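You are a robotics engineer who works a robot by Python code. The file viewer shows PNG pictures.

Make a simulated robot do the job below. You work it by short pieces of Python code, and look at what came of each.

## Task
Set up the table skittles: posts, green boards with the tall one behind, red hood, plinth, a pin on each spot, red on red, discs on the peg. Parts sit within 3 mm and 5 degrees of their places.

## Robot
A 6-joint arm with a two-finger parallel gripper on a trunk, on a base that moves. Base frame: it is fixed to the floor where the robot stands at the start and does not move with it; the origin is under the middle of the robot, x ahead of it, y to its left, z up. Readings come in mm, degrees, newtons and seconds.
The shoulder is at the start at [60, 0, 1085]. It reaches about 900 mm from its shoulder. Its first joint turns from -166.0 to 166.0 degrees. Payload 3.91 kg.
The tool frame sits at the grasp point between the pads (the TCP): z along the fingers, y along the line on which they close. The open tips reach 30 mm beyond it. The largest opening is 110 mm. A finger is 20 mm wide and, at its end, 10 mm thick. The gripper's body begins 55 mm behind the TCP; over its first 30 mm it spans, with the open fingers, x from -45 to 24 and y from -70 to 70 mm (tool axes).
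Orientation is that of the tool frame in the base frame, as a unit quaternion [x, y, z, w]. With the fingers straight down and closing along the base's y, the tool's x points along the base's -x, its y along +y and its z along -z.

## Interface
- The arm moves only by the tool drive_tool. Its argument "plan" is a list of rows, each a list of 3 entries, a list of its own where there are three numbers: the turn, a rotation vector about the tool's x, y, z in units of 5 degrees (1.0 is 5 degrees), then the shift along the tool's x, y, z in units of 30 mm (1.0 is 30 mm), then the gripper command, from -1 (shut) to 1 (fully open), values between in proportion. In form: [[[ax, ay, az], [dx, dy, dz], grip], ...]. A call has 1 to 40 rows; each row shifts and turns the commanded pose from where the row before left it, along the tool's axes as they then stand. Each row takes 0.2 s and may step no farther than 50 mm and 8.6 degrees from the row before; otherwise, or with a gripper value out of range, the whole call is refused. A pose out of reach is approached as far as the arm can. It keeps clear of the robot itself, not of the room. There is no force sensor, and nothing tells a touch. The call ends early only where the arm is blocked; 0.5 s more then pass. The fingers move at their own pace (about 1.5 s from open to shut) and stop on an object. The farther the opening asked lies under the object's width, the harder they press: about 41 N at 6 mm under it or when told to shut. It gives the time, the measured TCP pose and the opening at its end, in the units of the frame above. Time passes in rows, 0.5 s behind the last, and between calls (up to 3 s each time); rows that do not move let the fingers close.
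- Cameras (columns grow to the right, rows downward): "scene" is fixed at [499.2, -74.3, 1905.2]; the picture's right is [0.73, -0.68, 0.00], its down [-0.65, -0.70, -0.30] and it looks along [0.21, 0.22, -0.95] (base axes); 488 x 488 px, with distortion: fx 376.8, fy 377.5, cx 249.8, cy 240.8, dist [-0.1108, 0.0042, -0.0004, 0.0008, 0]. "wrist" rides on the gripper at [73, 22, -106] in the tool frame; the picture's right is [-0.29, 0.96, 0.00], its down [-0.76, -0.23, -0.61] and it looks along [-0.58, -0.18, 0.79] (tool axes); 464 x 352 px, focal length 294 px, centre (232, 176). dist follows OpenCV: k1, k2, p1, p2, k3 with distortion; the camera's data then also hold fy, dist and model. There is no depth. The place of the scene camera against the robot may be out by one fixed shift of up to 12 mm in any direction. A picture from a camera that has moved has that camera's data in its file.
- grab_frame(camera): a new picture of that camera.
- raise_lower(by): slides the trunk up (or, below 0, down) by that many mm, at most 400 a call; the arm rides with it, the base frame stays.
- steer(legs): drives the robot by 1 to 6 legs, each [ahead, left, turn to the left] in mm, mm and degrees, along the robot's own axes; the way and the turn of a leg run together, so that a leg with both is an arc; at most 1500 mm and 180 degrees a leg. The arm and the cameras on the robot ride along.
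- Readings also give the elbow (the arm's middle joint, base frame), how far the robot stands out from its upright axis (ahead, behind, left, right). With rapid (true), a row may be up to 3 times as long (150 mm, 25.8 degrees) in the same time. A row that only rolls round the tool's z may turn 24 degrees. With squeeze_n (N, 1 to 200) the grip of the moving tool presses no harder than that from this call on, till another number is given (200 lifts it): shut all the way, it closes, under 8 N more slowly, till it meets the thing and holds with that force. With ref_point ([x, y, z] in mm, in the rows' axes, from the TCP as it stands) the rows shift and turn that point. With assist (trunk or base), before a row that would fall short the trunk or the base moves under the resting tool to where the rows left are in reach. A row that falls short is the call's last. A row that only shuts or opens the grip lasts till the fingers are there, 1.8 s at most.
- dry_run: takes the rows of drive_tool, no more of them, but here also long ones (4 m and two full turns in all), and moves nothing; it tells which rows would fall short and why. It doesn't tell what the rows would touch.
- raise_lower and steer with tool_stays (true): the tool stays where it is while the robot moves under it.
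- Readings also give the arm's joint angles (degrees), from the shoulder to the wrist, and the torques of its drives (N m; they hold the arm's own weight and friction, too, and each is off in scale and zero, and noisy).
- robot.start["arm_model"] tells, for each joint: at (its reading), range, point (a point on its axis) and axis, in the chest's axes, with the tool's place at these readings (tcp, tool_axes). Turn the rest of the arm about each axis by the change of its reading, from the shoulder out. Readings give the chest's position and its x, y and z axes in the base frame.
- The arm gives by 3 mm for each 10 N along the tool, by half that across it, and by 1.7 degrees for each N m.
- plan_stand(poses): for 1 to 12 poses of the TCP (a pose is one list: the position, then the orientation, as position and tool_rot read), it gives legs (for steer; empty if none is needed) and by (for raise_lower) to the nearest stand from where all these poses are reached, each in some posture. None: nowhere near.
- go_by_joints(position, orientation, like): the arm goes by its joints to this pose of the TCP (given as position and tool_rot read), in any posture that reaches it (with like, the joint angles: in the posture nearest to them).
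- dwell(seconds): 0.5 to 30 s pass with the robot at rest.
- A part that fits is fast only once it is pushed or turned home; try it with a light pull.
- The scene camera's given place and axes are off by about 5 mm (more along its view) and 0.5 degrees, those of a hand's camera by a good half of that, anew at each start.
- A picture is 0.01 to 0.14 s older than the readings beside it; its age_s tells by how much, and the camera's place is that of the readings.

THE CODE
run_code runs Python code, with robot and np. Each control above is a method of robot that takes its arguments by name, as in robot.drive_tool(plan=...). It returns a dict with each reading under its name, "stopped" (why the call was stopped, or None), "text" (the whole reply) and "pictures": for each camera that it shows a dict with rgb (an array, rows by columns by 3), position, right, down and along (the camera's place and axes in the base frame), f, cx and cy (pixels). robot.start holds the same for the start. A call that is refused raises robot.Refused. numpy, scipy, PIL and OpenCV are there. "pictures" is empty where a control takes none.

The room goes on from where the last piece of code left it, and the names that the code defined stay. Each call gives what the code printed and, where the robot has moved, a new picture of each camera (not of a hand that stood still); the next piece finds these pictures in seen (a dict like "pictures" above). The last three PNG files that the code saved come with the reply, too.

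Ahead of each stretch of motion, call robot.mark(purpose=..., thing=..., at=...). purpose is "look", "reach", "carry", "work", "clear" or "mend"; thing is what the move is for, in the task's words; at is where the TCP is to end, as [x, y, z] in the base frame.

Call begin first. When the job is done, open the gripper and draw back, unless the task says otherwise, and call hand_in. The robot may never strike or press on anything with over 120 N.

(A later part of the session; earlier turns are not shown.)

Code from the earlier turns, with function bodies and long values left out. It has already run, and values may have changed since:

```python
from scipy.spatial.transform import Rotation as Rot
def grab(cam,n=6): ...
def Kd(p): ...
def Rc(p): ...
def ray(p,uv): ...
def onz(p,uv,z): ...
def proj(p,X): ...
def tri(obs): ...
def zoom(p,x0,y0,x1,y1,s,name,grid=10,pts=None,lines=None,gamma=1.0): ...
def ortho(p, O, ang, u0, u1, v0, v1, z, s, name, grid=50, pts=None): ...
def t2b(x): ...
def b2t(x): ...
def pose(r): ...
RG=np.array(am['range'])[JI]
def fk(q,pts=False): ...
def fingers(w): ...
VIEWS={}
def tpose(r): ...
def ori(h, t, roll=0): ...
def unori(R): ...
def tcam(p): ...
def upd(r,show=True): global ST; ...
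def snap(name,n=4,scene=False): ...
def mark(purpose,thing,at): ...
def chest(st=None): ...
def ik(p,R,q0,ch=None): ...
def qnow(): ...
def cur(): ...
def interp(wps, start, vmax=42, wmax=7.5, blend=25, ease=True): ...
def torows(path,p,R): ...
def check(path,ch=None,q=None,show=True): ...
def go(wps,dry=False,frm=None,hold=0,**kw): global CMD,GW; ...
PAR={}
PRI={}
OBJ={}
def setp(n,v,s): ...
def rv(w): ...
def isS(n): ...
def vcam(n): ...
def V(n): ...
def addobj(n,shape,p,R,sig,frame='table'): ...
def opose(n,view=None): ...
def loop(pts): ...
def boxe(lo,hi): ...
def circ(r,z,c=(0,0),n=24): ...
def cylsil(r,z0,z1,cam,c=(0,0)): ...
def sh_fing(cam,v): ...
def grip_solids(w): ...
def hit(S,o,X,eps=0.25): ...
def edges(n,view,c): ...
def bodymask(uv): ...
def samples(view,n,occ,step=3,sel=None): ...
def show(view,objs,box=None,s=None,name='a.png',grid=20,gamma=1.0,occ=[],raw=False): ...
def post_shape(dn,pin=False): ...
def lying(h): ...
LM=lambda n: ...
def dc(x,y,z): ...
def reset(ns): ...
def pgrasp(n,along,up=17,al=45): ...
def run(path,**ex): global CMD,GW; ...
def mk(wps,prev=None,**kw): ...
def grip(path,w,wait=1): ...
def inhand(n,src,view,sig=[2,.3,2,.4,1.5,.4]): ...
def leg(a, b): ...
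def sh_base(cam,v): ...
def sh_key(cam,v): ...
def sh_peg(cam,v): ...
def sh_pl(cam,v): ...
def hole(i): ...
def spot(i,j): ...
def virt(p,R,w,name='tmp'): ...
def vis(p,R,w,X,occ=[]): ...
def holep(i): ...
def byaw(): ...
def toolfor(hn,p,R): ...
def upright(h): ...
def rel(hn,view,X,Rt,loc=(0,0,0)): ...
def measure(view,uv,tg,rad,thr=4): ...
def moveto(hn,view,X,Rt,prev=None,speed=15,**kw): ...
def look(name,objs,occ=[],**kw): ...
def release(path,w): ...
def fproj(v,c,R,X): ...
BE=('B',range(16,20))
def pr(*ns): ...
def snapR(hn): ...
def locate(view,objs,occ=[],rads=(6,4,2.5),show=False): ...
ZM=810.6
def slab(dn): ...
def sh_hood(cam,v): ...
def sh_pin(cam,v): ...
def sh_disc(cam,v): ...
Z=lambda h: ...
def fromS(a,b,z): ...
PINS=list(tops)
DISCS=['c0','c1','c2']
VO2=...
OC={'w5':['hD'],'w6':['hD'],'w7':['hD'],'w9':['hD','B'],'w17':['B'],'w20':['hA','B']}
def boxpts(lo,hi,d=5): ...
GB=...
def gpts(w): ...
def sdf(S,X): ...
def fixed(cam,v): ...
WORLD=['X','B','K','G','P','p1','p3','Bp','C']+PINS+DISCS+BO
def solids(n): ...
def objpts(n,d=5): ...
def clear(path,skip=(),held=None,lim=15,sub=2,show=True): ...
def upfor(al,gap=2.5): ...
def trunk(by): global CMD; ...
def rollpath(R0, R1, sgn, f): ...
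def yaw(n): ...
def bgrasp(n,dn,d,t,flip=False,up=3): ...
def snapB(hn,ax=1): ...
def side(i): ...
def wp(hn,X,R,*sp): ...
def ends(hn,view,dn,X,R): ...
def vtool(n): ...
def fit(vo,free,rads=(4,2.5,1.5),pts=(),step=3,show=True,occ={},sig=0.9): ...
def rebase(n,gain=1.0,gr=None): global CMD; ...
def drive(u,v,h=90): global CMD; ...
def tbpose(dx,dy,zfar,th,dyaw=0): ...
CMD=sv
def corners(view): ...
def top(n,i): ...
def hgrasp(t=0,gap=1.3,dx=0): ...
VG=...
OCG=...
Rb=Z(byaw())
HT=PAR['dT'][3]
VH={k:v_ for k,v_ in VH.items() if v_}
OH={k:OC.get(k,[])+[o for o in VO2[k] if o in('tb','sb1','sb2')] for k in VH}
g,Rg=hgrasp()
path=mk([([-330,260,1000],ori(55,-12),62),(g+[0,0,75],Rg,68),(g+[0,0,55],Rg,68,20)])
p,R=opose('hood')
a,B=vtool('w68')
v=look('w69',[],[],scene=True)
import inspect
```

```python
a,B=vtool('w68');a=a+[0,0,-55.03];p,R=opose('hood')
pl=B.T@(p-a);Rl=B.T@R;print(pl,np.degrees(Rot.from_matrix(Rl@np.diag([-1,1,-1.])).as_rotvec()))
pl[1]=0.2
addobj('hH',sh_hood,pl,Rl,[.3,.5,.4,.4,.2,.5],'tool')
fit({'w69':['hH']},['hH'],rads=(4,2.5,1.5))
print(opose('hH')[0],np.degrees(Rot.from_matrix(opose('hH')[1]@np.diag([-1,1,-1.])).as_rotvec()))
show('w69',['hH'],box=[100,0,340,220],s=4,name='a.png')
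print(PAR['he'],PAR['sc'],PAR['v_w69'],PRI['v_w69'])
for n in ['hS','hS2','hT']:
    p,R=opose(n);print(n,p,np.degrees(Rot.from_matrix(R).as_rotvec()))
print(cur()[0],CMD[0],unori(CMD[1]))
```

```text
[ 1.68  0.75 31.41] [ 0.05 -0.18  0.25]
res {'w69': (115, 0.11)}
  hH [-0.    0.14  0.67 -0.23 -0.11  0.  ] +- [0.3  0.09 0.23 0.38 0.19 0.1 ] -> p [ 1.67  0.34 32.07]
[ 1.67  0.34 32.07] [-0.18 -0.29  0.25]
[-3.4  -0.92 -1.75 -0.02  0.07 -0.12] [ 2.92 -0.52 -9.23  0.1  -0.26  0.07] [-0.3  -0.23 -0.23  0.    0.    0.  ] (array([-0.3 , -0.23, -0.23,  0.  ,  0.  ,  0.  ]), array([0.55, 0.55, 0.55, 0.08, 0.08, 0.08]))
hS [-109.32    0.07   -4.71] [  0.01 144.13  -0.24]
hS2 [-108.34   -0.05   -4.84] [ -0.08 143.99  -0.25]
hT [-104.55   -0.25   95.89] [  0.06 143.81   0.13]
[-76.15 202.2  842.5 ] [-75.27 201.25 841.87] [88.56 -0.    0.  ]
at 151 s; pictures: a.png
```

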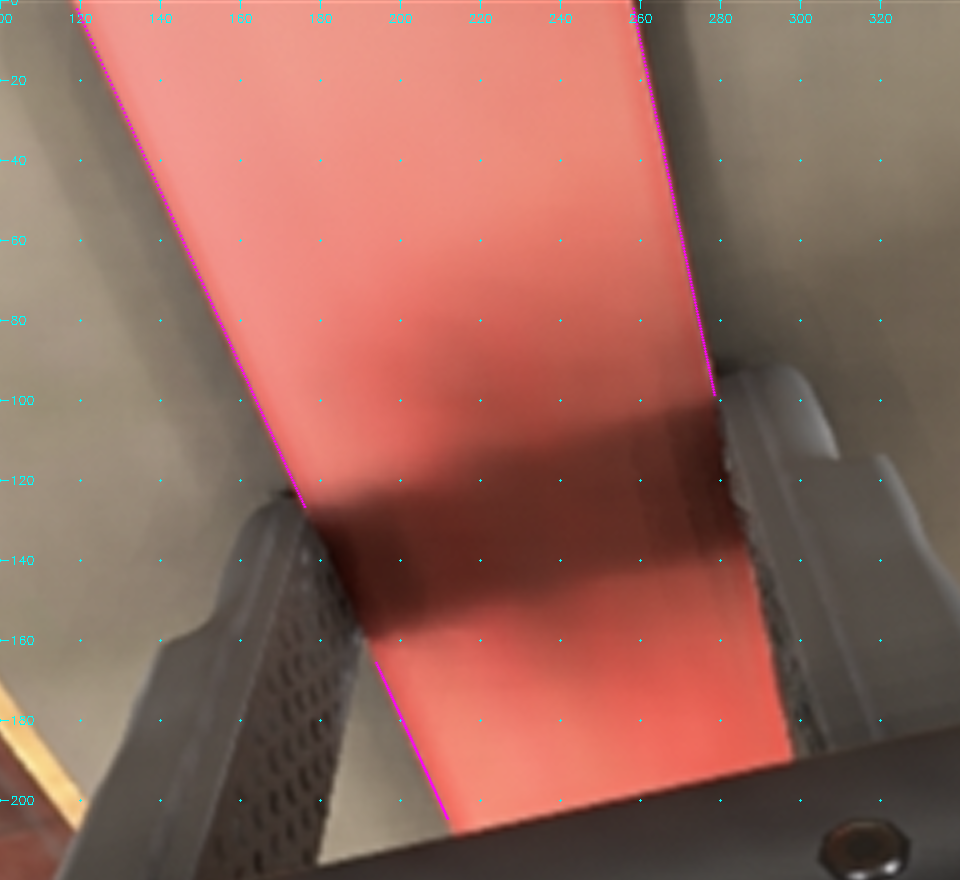

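```python
OBJ['hH']['p']=np.array([1.55,0.3,31.5]);OBJ['hH']['R']=rv([-.15,-.2,.2])@np.diag([-1,1,-1.]);PAR['hH'][:]=0
if 'hood' in WORLD: WORLD.remove('hood')
t2=holep(2)+Rb@top('p2',2);t3=holep(3)+Rb@top('p3',3);print(t2,t3,np.linalg.norm(t2-t3))
XH=(t2+t3)/2;XH[2]=822+HT;yH=np.degrees(np.arctan2(*(t2-t3)[1::-1]));RH=Z(yH+180);print(XH,yH)
pH,RtH=toolfor('hH',XH+[0,0,25],RH);print(pH,unori(RtH))
p0,R0=CMD
path=mk([(p0+[0,0,85],R0,0),(np.array([-300,300,1010.]),ori(125,0),0),(pH+[70,0,14],ori(172,0),0),(pH,RtH,0)])
check(path);clear(path,held='hH',lim=25);print(len(path))
print(BE)
print(VIEWS['Sw69']['position'])
```

```text
[-554.06  364.57  821.82] [-824.46  365.6   821.95] 270.4047944355868
[-689.26  365.08  960.62] -0.21825762077193392
[-690.92  365.3  1017.11] [179.98  -0.2   -0.15]
rows 19 ik err 0.01 margin [123.  60.  40. 164.  35. 109.] max step [5. 5. 6. 0. 5. 2.] end [-27.  58.  42.  -0.  80. -63.]
clear: [(('held', 'p3'), (10.1, 18)), (('held', 'p2'), (10.2, 18)), (('held', 'n3'), (11.4, 0)), (('held', 'n4'), (13.9, 0)), (('held', 'X'), (19.8, 0)), (('held', 'n5'), (20.4, 0)), (('fing', 'X'), (21.9, 0)), (('fing', 'p2'), (23.1, 14))]
19
('B', range(16, 20))
[  60.08  206.14 1905.2 ]
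at 151 s; pictures: none, as the robot has not moved
```

```python
mark('carry','red hood',pH-[0,0,25])
run(path)
look('w70',[],scene=True)
show('w70',['hH','B','K','sL','sB','p3'],box=[0,0,464,352],s=2.5,name='a.png')
show('Sw70',['hH','p2','p3'],box=[320,40,400,180],s=7,name='b.png',raw=True)
```

```text
t 156.1 stop None | p [-691.45  365.84 1017.8 ] ori [-179.69   -0.03   -0.11] w 50.7 | q [-26.5, 57.7, 0.0, 42.2, -0.1, 79.9, -63.8] | base [-414.23 -250.72] 89.9 sh z 1091.3
   meas-cmd [-0.53  0.54  0.69] [-0.04  0.17  0.33] tq [0.11, -23.89, -0.23, -6.01, -0.01, -0.24, -0.05]
w70 corr [-0.11  0.31 -0.13  0.    0.    0.  ] est-cmd [-0.42  0.23  0.81] [-0.02  0.12  0.35]
at 156 s; pictures: scene, wrist, a.png, b.png
```

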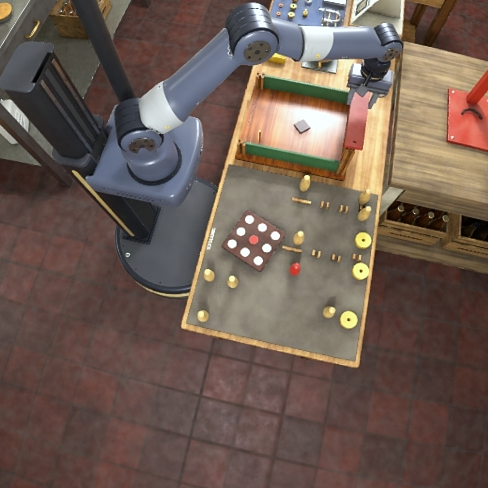

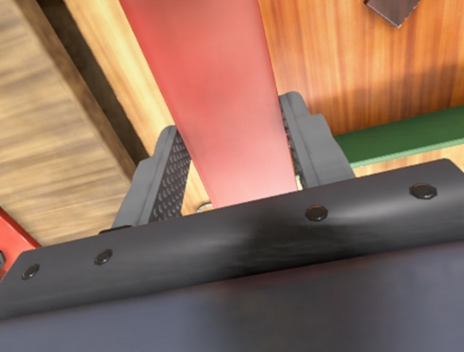

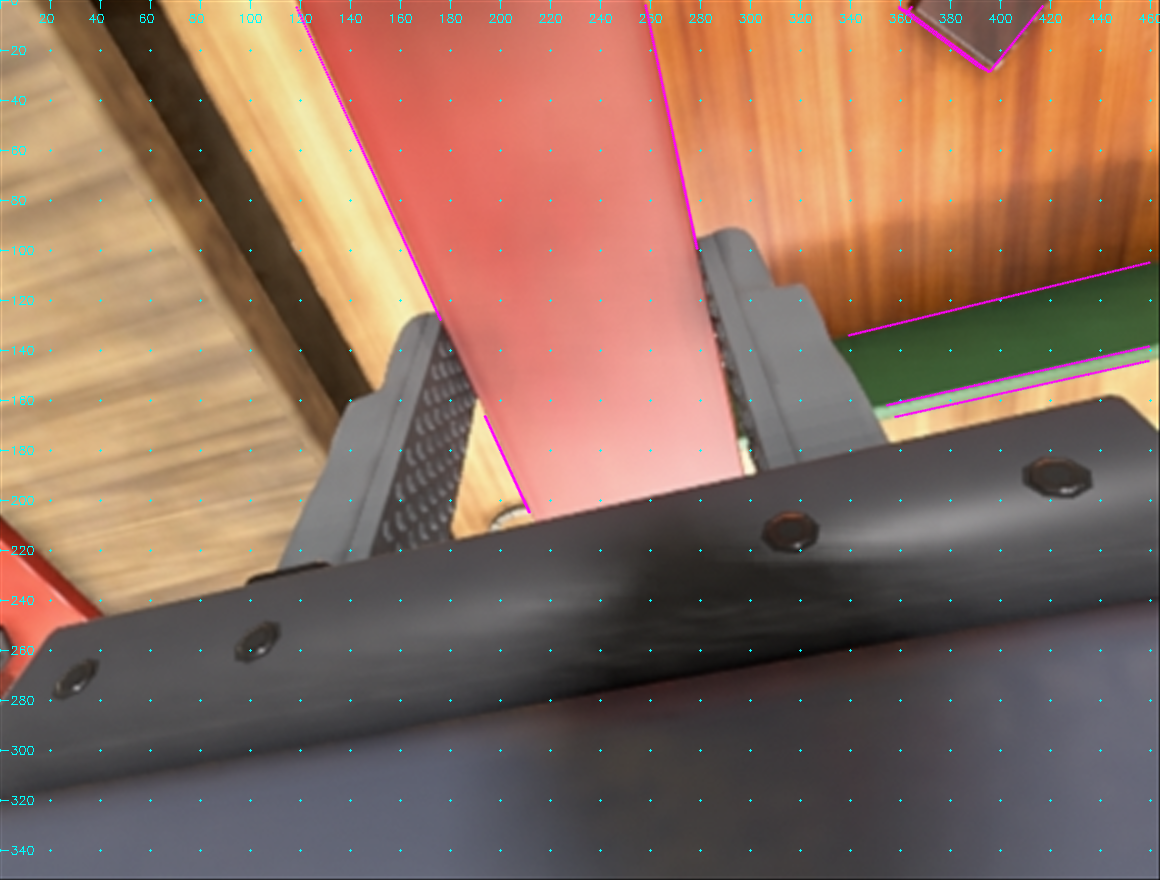

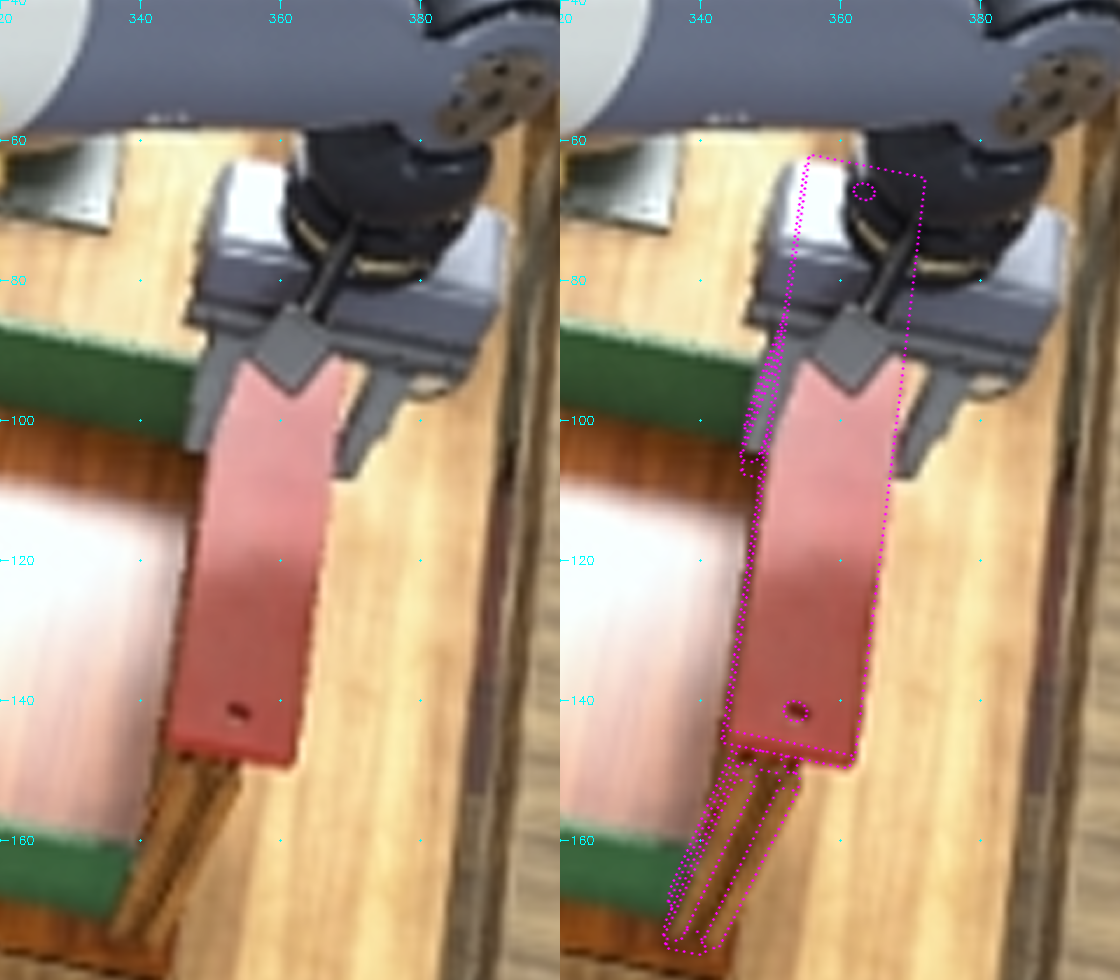

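```python
locate('w70',['K','sL'],occ=['hH'],show=True)
fit({'w70':['hH']},['hH'],rads=(2.5,1.5))
def hrel(v):
    for s,t in((-1,t2),(1,t3)):
        p,R=opose('hH',v);print('  hole',s,p+R@[s*135.04,0,0]-[t[0],t[1],XH[2]])
    print('  centre',rel('hH',v,XH,RH))
hrel('w70')
print('est-cmd',vtool('w70')[0]-CMD[0],np.degrees(Rot.from_matrix(vtool('w70')[1]@CMD[1].T).as_rotvec()))
show('w70',['K','sL'],box=[330,0,464,180],s=6,name='a.png',occ=['hH'])
# scene check
p,R=opose('hH','w70')
def sh_half(cam,v):
    L,W,T,X,r=PAR['dH'];lo,hi=[-L/2,-W/2,0],[-10,W/2,T];E=boxe(lo,hi);E=[e for e in E if not(e[0][0]==-10 and e[1][0]==-10)];return E+circ(r,T,(-X,0),12),[('b',lo,hi)]
addobj('tmph',sh_half,p,R,[3,3,.01,.01,.01,.5])
fit({'Sw70':['tmph']},['tmph'],rads=(2,1.5,1))
show('Sw70',['tmph'],box=[330,100,375,160],s=14,name='b.png',raw=True)
```

```text
res {'w70': (153, 0.21)}
  v_w70 [-0.65  1.26 -1.08  0.11  0.04 -0.04] +- [0.34 0.35 0.39 0.07 0.07 0.07] 
res {'w70': (117, 0.05)}
  hH [-0.    0.11  0.19 -0.06 -0.03  0.04] +- [0.3  0.09 0.22 0.38 0.19 0.1 ] -> p [ 1.55  0.41 31.69]
  hole -1 [-1.21  1.74 24.21]
  hole 1 [-0.89  0.52 25.12]
  centre (array([-1.05,  1.13, 24.66]), array([0.03, 0.19, 0.26]))
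est-cmd [-0.96  1.18 -0.14] [0.09 0.16 0.3 ]
res {'Sw70': (92, 0.17)}
  tmph [ 0.78  1.53 -0.    0.    0.   -0.02] +- [0.68 0.63 0.01 0.01 0.01 0.34] -> p [-689.53  367.74  985.28]
at 156 s; pictures: a.png, b.png
```

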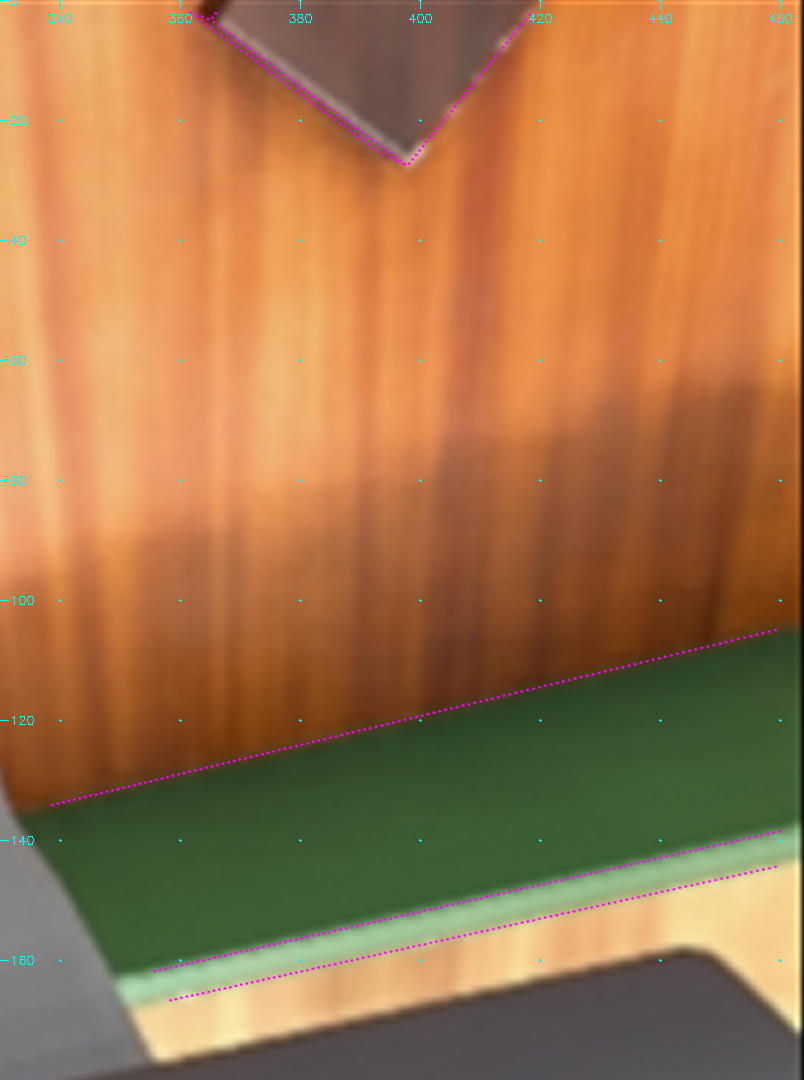

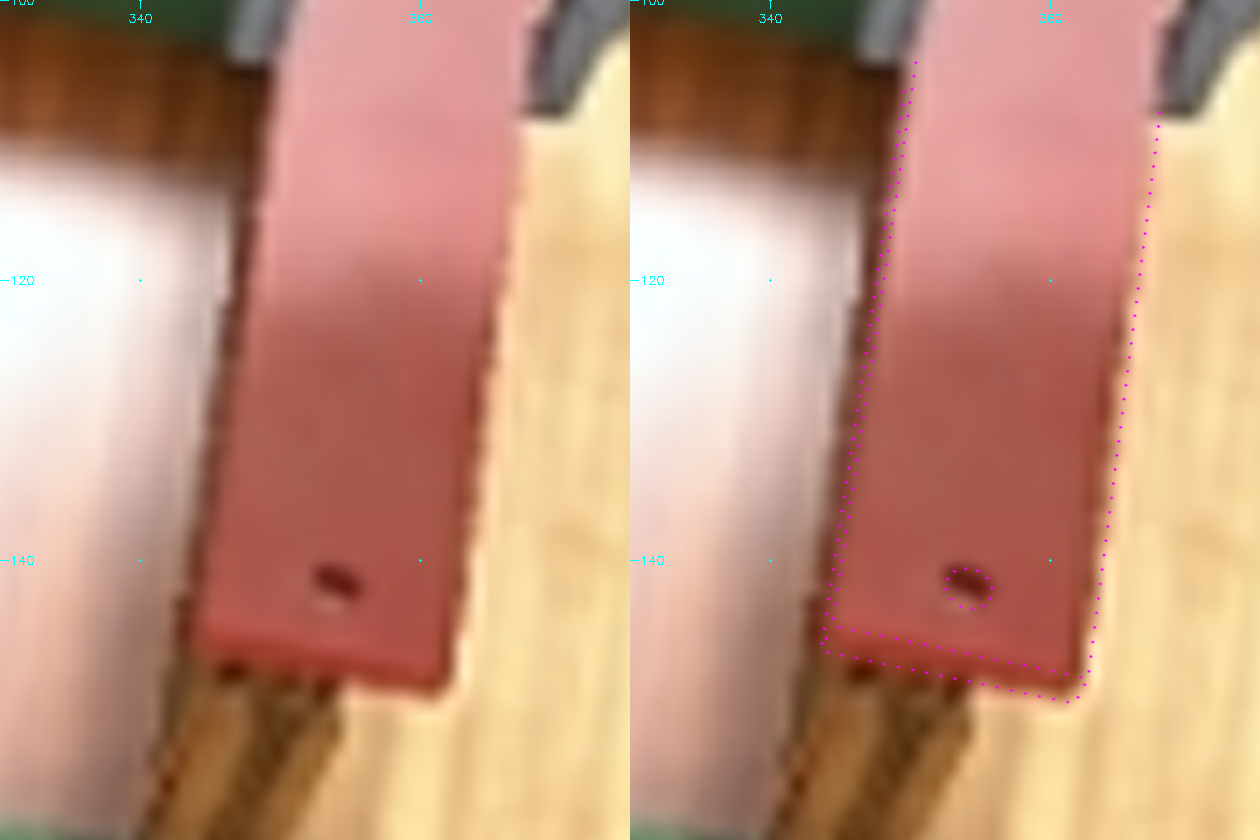

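```python
rebase('w70',0.75)
p,R=toolfor('hH',XH+[0,0,17.5],RH)
run(mk([(p,R,0,5)]))
look('w71',['K','sL'],occ=['hH'],scene=True);hrel('w71')
```

```text
rebase 0.75 [-0.96  1.18 -0.14] [0.09 0.16 0.3 ]
t 157.0 stop None | p [-690.14  364.93 1011.9 ] ori [179.84  -0.18  -0.19] w 50.7 | q [-26.5, 57.8, 0.0, 43.2, -0.1, 78.9, -63.3] | base [-414.23 -250.72] 89.9 sh z 1091.3
   meas-cmd [ 0.8  -0.44  2.1 ] [-0.02  0.06 -0.18] tq [-0.1, -24.15, -0.14, -5.78, -0.08, -0.29, -0.04]
w71 corr [-0.83  1.06 -0.37  0.09  0.06 -0.06] est-cmd [0.08 0.15 0.82] [-0.06  0.11 -0.27]
  hole -1 [-0.15 -0.53 18.06]
  hole 1 [ 0.18  0.74 18.59]
  centre (array([ 0.01,  0.11, 18.32]), array([-0.06,  0.11, -0.27]))
at 157 s; pictures: scene, wrist
```

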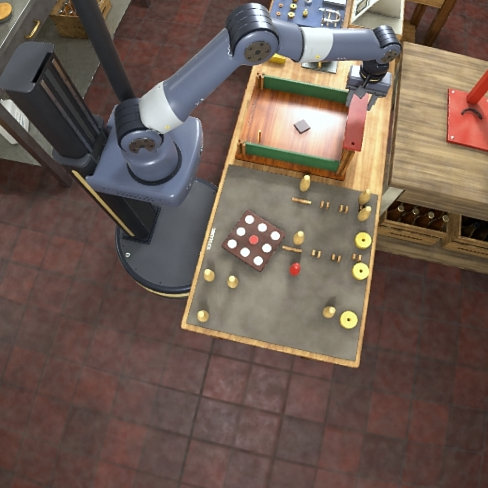

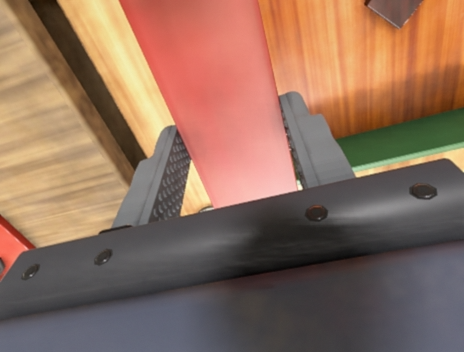

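```python
trunk(-8)
look('w72',['K','sL'],occ=['hH'],scene=True)
o=PAR['hH'].copy();pri=PRI['hH'];PRI['hH']=(o.copy(),np.array([.01,.5,1,1,2,.5]))
fit({'w72':['hH']},['hH'],rads=(2.5,1.5));hrel('w72');PAR['hH'][:]=o;PRI['hH']=pri
show('Sw72',['hH','p2'],box=[330,100,375,180],s=11,name='b.png',raw=True)
```

```text
t 157.8 stop None | p [-690.21  365.35 1002.2 ] ori [179.84  -0.18  -0.19] w 50.7 | q [-26.5, 57.8, 0.0, 43.2, -0.1, 78.9, -63.4] | base [-414.23 -250.72] 89.9 sh z 1082.9
   meas-cmd [ 0.73 -0.02  0.4 ] tq [0.29, -23.11, -0.08, -6.42, -0.05, -0.05, -0.04]
w72 corr [-0.48 -0.05  0.31 -0.    0.07 -0.05] est-cmd [-0.26  0.09  0.08] [-0.12  0.09 -0.18]
res {'w72': (116, 0.04)}
  hH [-0.    0.12  0.18 -0.04 -0.2  -0.02] +- [0.01 0.16 0.46 0.93 0.63 0.21] -> p [ 1.55  0.42 31.68]
  hole -1 [-0.47 -0.29  8.99]
  hole 1 [-0.14  0.29 10.2 ]
  centre (array([-0.31, -0.  ,  9.59]), array([-0.11,  0.26, -0.12]))
at 158 s; pictures: scene, wrist, b.png
```

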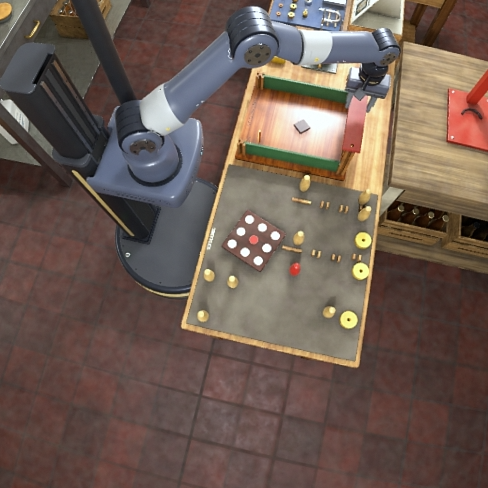

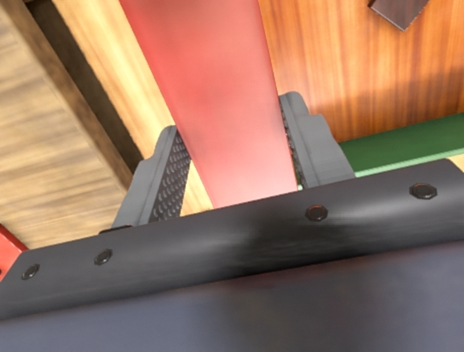

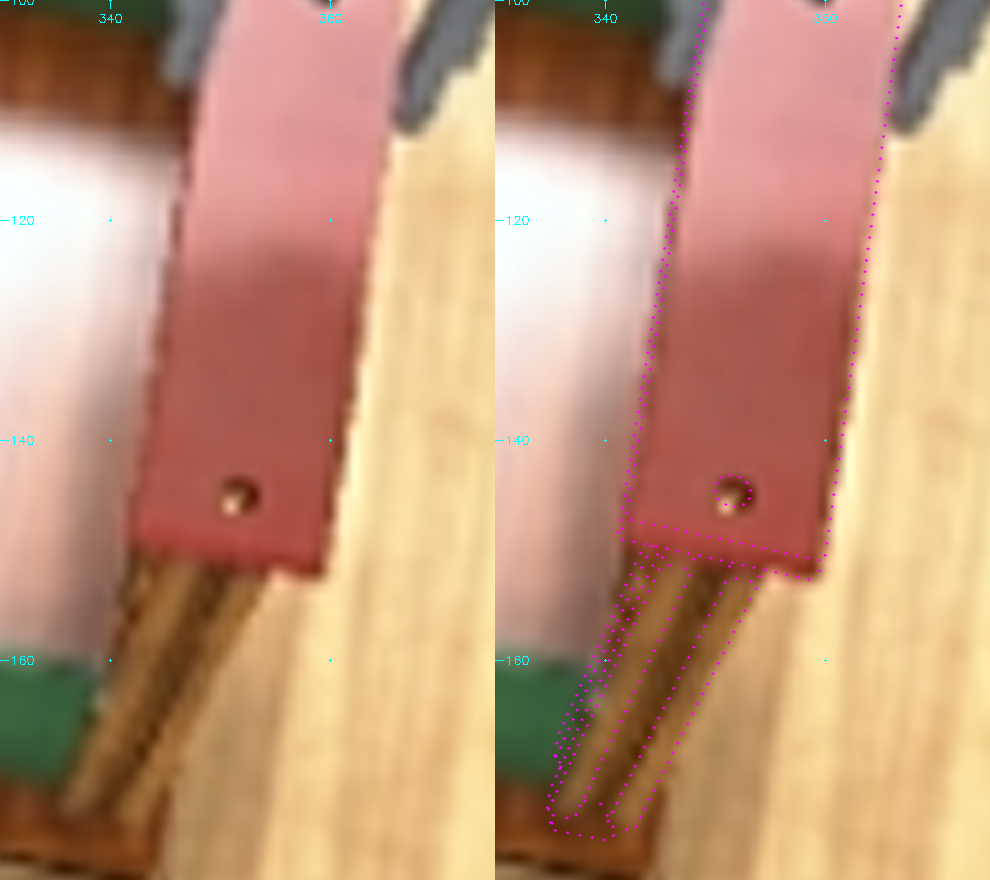

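```python
run(mk([(CMD[0]-[0,0,11],CMD[1],0,6)]))
look('w73',['K','sL'],occ=['hH'],scene=True)
o=PAR['hH'].copy();pri=PRI['hH'];PRI['hH']=(o.copy(),np.array([.01,.5,1,1,2,.5]))
fit({'w73':['hH']},['hH'],rads=(2.5,1.5));hrel('w73');PAR['hH'][:]=o;PRI['hH']=pri
show('Sw73',['hH','p2'],box=[330,100,375,180],s=11,name='b.png',raw=True)
```

```text
t 158.6 stop None | p [-688.83  365.24  994.7 ] ori [179.84  -0.14  -0.08] w 50.7 | q [-26.4, 58.3, 0.0, 43.7, -0.1, 77.9, -63.4] | base [-414.23 -250.72] 89.9 sh z 1083.1
   meas-cmd [ 2.11 -0.13  3.9 ] [-0.13  0.09 -0.18] tq [-0.17, -19.86, -0.12, -4.06, -0.33, -0.36, 0.07]
w73 corr [-0.25  0.33  0.05  0.03  0.05 -0.05] est-cmd [0.72 0.62 3.9 ] [-0.13  0.15 -0.17]
res {'w73': (116, 0.04)}
  hH [-0.    0.13  0.15 -0.03 -0.26 -0.01] +- [0.01 0.16 0.46 0.93 0.63 0.21] -> p [ 1.55  0.43 31.65]
  hole -1 [0.46 0.26 1.54]
  hole 1 [0.8  0.8  3.34]
  centre (array([0.63, 0.53, 2.44]), array([-0.1 ,  0.38, -0.12]))
at 159 s; pictures: scene, wrist, b.png
```

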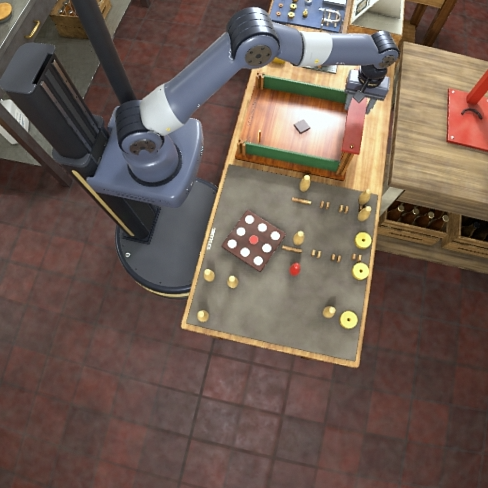

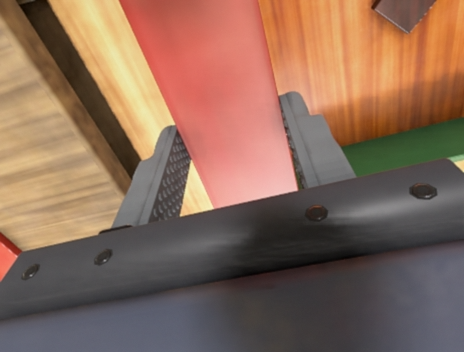

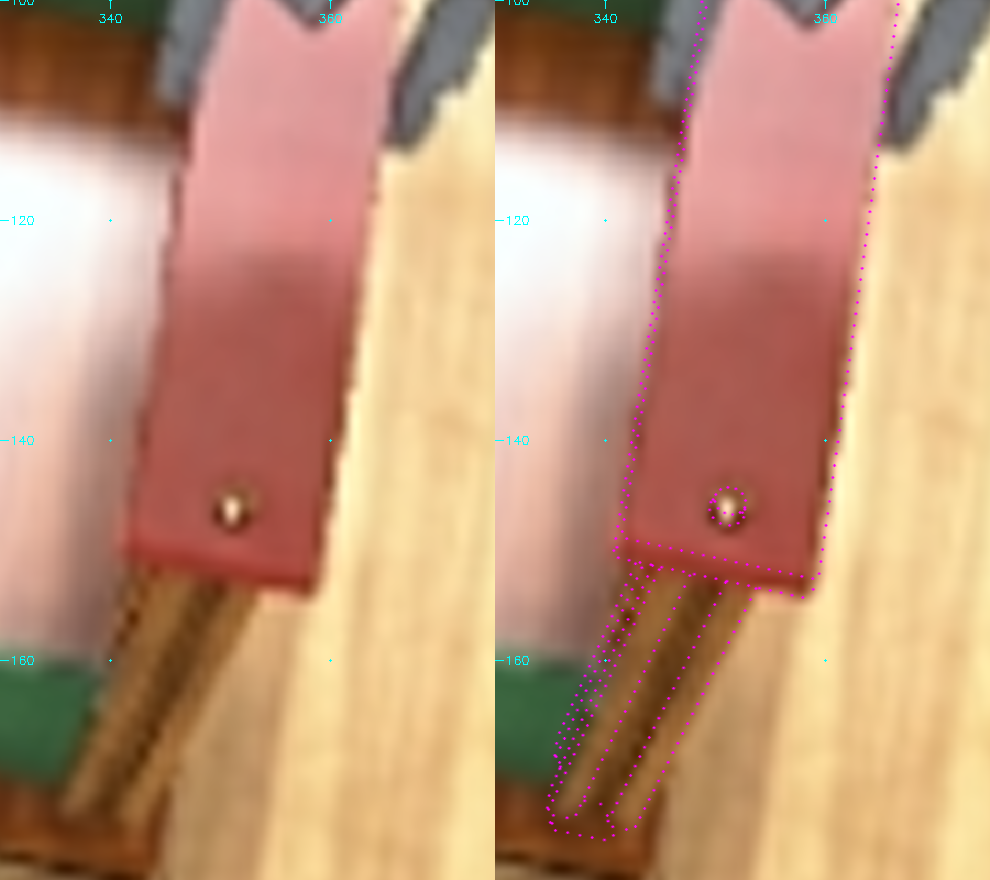

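```python
mark('work','red hood',CMD[0]-[0,0,4])
run(mk([(CMD[0]-[0,0,5],CMD[1],0,5)]))
look('w74',['K','sL'],occ=['hH'],scene=True)
o=PAR['hH'].copy();pri=PRI['hH'];PRI['hH']=(o.copy(),np.array([.01,.5,1,1,2,.5]))
fit({'w74':['hH']},['hH'],rads=(2.5,1.5));hrel('w74');PAR['hH'][:]=o;PRI['hH']=pri
show('Sw74',['hH','p2'],box=[330,100,375,180],s=11,name='b.png',raw=True)
```

```text
t 159.0 stop None | p [-688.83  365.24  994.7 ] ori [179.84  -0.18  -0.19] w 50.7 | q [-26.4, 58.5, 0.0, 43.5, -0.1, 77.9, -63.4] | base [-414.23 -250.72] 89.9 sh z 1084.2
   meas-cmd [ 2.11 -0.13  8.9 ] [-0.02  0.06 -0.18] tq [0.14, -14.25, 0.03, -2.22, -0.25, -0.65, 0.03]
w74 corr [-0.29  0.35  0.04  0.03  0.05 -0.05] est-cmd [0.69 0.6  8.92] [-0.07  0.15 -0.17]
res {'w74': (116, 0.04)}
  hH [-0.    0.12  0.17 -0.05 -0.21  0.  ] +- [0.01 0.16 0.46 0.93 0.63 0.21] -> p [ 1.55  0.42 31.67]
  hole -1 [0.44 0.23 1.66]
  hole 1 [0.77 0.84 3.22]
  centre (array([0.61, 0.54, 2.44]), array([-0.06,  0.33, -0.13]))
at 159 s; pictures: scene, wrist, b.png
```

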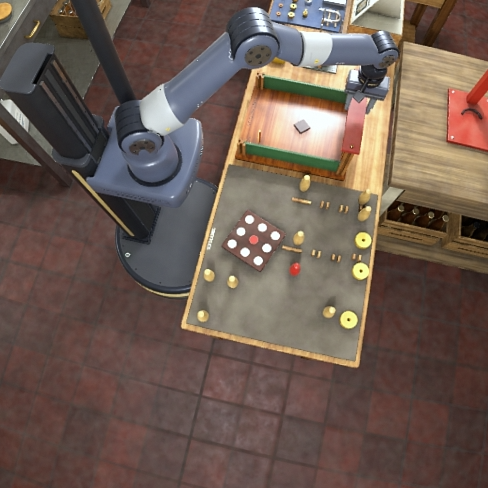

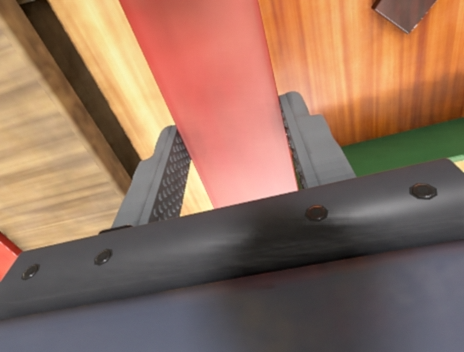

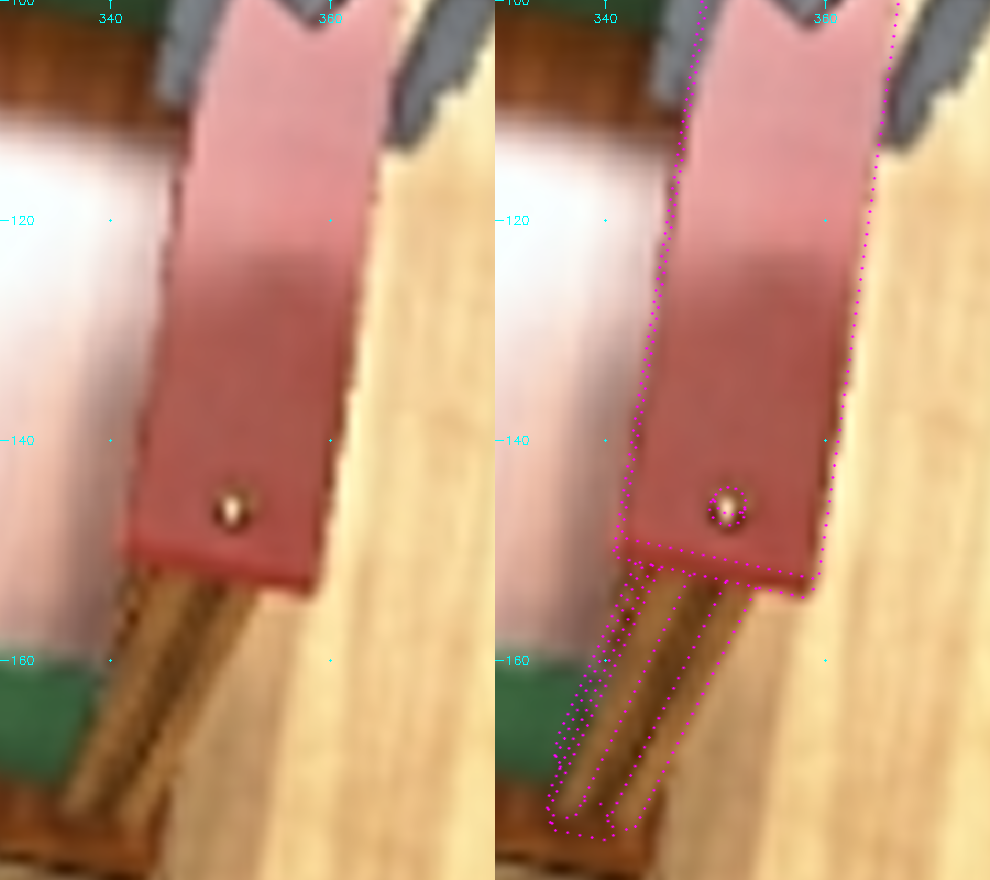

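```python
Pc=opose('P')[0];L=[]
for n,v in VIEWS.items():
    if isS(n) or n=='tmp' or 'R0' not in v: continue
    try: c,Rr=vcam(n)
    except Exception as e: continue
    X=np.array([Pc+Z(yaw('P'))@[68*a,68*b,0] for a in(-1,1) for b in(-1,1)]+[Pc]);uv=fproj(v,c,Rr,X)
    ok=(uv[:,0]>0)&(uv[:,0]<464)&(uv[:,1]>0)&(uv[:,1]<352)&~bodymask(uv)&(((X-c)@Rr)[:,2]>20)
    if ok.sum()>=2:
        d=c-Pc;L.append((round(np.degrees(np.arctan2(d[2],np.hypot(*d[:2])))),n,int(np.linalg.norm(d)),int(ok.sum())))
print(sorted(L))
L=[]
for n,v in VIEWS.items():
    if isS(n) or n=='tmp' or 'R0' not in v: continue
    c,Rr=vcam(n)
    for nm,t in(('p2',t2),('p3',t3)):
        X=np.array([[t[0],t[1],961.]]);uv=fproj(v,c,Rr,X)
        ok=(uv[:,0]>0)&(uv[:,0]<464)&(uv[:,1]>0)&(uv[:,1]<352)&~bodymask(uv)&(((X-c)@Rr)[:,2]>20)
        if ok.all():
            d=c-X[0];L.append((n,nm,round(np.degrees(np.arctan2(d[2],np.hypot(*d[:2])))),int(np.linalg.norm(d))))
print(L)
```

```text
[(42, 'w0', 626, 2), (45, 'w18', 273, 2), (49, 'w26', 257, 2), (51, 'w57', 432, 5), (55, 'w56', 410, 3), (59, 'w7', 458, 4)]
[('w60', 'p3', 64, 313), ('w61', 'p3', 63, 305), ('w62', 'p3', 64, 293), ('w63', 'p3', 65, 287), ('w66', 'p3', 67, 232), ('w67', 'p2', 84, 207)]
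at 159 s; pictures: none, as the robot has not moved
```

```python
def zat(view,X,r,s,name,objs=[],gamma=1.0,raw=True):
    c,Rr=vcam(view);u,v=fproj(VIEWS[view],c,Rr,np.array([X],float))[0];u,v=int(u),int(v)
    show(view,objs,box=[u-r,v-r,u+r,v+r],s=s,name=name,raw=raw and bool(objs),gamma=gamma)
zat('w66',[t3[0],t3[1],961],40,8,'a.png',['p3'])
show('w57',['P'],name='b.png',gamma=.6,raw=False,s=7)
show('w26',['P'],box=[0,0,464,352],s=2.5,name='c.png',gamma=.6)
```

```text
at 159 s; pictures: a.png, b.png, c.png
```

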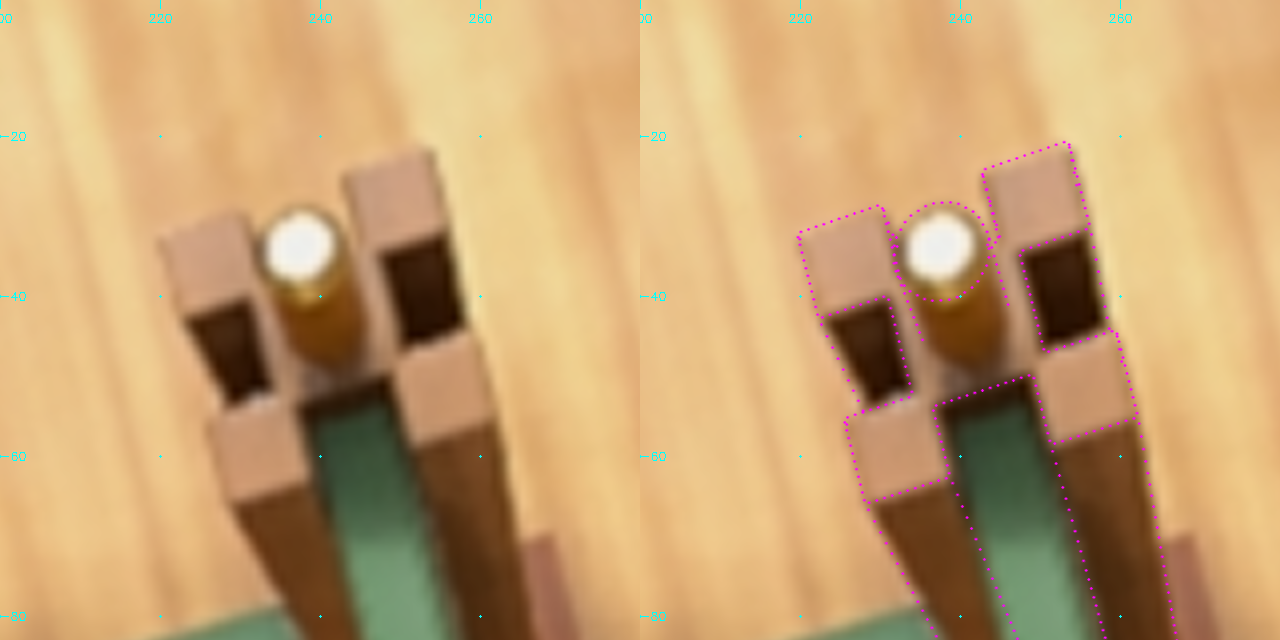

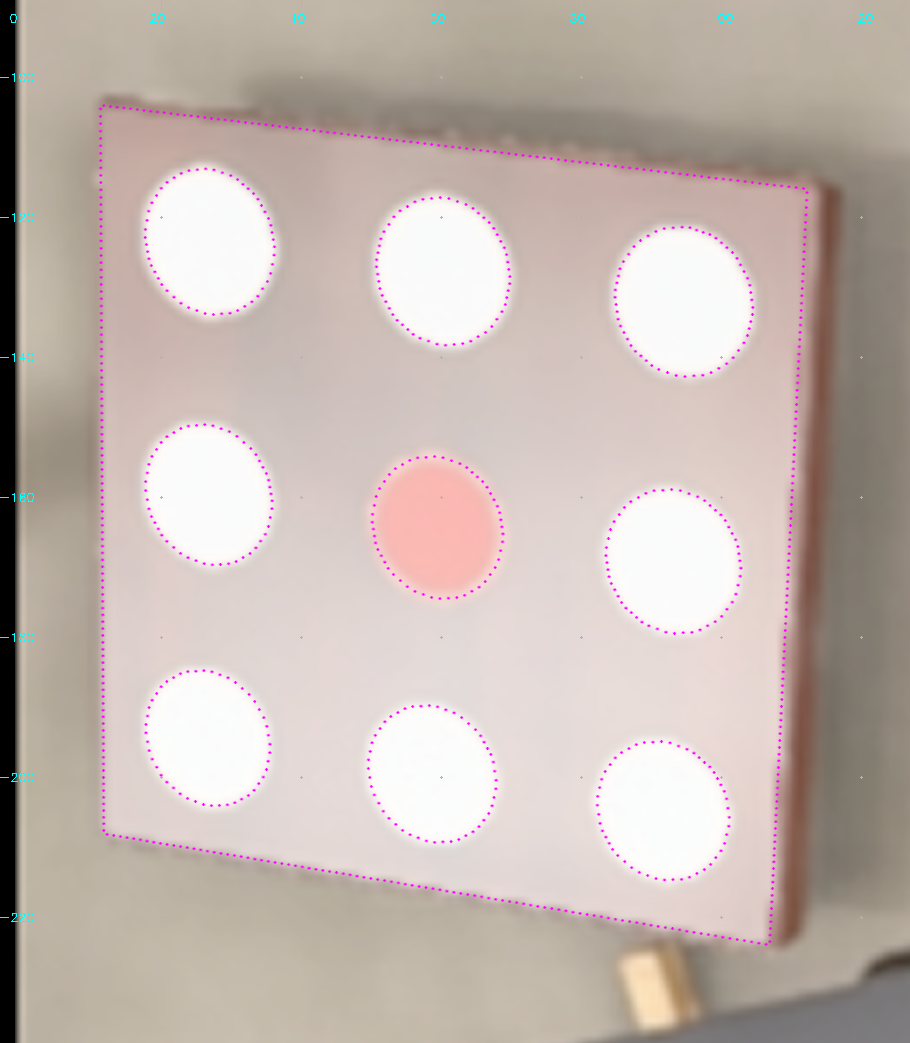

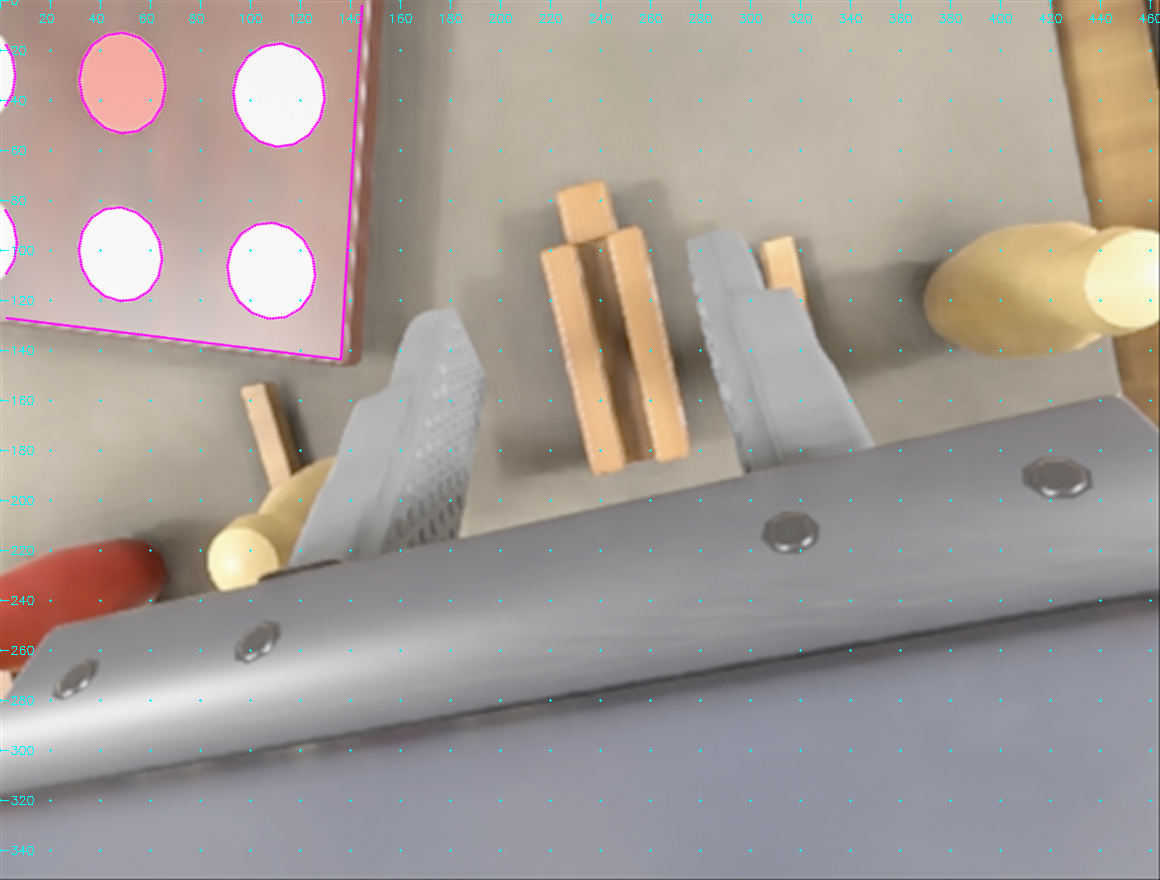

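```python
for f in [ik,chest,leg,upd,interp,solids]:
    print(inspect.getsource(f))
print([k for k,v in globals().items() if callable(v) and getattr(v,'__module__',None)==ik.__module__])
print(RG); print({k:(v.min(0),v.max(0)) for k,v in GB.items()})
print(robot.start['arm_model'])
```

```text
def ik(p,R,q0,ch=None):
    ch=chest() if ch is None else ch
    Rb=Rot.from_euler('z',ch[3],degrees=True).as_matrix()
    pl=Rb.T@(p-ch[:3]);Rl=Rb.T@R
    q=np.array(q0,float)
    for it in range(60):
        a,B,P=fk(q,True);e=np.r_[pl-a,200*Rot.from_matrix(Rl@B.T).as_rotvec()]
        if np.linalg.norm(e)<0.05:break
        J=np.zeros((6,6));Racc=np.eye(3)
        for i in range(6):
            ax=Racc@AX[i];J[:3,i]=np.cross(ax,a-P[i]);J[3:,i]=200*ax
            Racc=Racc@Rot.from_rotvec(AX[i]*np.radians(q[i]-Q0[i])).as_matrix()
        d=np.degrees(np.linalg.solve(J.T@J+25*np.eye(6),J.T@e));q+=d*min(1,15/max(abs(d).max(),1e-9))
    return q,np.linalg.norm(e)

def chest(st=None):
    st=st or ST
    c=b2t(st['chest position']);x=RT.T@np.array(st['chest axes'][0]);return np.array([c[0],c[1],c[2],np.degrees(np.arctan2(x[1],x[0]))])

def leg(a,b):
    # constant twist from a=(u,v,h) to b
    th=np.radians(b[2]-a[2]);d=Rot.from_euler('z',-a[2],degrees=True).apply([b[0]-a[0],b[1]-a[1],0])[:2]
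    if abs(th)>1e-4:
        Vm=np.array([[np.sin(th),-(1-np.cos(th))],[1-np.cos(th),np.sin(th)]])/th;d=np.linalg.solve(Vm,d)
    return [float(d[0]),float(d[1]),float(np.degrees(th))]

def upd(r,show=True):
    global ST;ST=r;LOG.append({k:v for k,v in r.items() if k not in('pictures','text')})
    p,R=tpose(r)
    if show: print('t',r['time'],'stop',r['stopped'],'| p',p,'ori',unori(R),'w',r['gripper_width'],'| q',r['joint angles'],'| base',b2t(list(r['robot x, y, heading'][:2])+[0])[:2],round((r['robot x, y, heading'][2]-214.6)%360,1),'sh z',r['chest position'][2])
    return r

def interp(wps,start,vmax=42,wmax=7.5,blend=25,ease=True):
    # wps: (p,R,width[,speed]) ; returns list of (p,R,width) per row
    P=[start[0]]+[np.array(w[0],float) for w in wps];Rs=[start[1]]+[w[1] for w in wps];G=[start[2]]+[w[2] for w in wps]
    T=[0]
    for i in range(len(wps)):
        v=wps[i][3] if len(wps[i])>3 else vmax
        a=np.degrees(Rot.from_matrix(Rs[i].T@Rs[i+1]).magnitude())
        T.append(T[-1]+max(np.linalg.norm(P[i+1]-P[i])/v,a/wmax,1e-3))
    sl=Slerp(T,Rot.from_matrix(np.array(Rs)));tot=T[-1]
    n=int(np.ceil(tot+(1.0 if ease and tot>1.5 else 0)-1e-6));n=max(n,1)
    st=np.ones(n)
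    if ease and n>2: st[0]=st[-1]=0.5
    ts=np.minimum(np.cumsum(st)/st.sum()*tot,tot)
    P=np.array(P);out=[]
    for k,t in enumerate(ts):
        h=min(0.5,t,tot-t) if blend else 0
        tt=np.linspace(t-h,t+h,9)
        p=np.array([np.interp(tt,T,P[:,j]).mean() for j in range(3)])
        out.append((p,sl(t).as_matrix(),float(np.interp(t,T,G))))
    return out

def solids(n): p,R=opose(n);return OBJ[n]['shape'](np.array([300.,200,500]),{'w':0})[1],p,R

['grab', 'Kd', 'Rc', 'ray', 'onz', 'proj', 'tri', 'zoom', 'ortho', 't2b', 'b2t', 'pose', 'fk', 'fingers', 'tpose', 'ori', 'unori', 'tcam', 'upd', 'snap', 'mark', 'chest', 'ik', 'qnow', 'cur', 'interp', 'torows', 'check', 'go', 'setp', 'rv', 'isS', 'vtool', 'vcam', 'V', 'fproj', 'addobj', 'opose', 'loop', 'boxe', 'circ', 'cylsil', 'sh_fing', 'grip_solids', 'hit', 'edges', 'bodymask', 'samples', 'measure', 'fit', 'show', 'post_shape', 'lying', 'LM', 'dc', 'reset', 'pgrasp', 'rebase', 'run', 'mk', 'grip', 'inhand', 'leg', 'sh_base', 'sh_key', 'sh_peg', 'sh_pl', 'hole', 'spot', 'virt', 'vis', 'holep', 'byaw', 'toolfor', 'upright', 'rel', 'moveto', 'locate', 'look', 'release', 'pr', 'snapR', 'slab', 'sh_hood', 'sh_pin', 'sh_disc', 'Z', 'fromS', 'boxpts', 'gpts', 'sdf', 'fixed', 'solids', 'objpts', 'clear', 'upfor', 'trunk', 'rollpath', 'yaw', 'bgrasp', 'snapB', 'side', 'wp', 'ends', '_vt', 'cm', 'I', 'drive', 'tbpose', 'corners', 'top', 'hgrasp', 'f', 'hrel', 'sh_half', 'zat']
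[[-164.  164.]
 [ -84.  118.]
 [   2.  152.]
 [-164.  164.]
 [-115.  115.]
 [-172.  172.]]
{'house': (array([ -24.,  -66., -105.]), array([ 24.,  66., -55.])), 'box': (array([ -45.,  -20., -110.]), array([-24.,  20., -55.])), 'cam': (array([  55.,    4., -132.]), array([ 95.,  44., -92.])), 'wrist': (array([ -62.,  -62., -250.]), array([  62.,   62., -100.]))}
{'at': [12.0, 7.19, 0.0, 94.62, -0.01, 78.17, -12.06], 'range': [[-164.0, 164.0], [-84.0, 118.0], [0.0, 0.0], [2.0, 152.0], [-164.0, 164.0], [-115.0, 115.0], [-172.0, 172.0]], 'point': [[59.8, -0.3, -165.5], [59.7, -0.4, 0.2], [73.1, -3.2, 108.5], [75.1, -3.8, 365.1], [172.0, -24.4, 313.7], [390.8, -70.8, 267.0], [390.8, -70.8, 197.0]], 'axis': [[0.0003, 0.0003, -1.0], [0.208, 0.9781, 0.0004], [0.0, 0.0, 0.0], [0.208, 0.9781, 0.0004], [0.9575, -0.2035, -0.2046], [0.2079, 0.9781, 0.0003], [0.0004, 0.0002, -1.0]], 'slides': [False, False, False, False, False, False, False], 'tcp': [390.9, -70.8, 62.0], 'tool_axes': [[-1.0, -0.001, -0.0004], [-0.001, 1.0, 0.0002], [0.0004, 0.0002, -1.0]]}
at 159 s; pictures: none, as the robot has not moved
```

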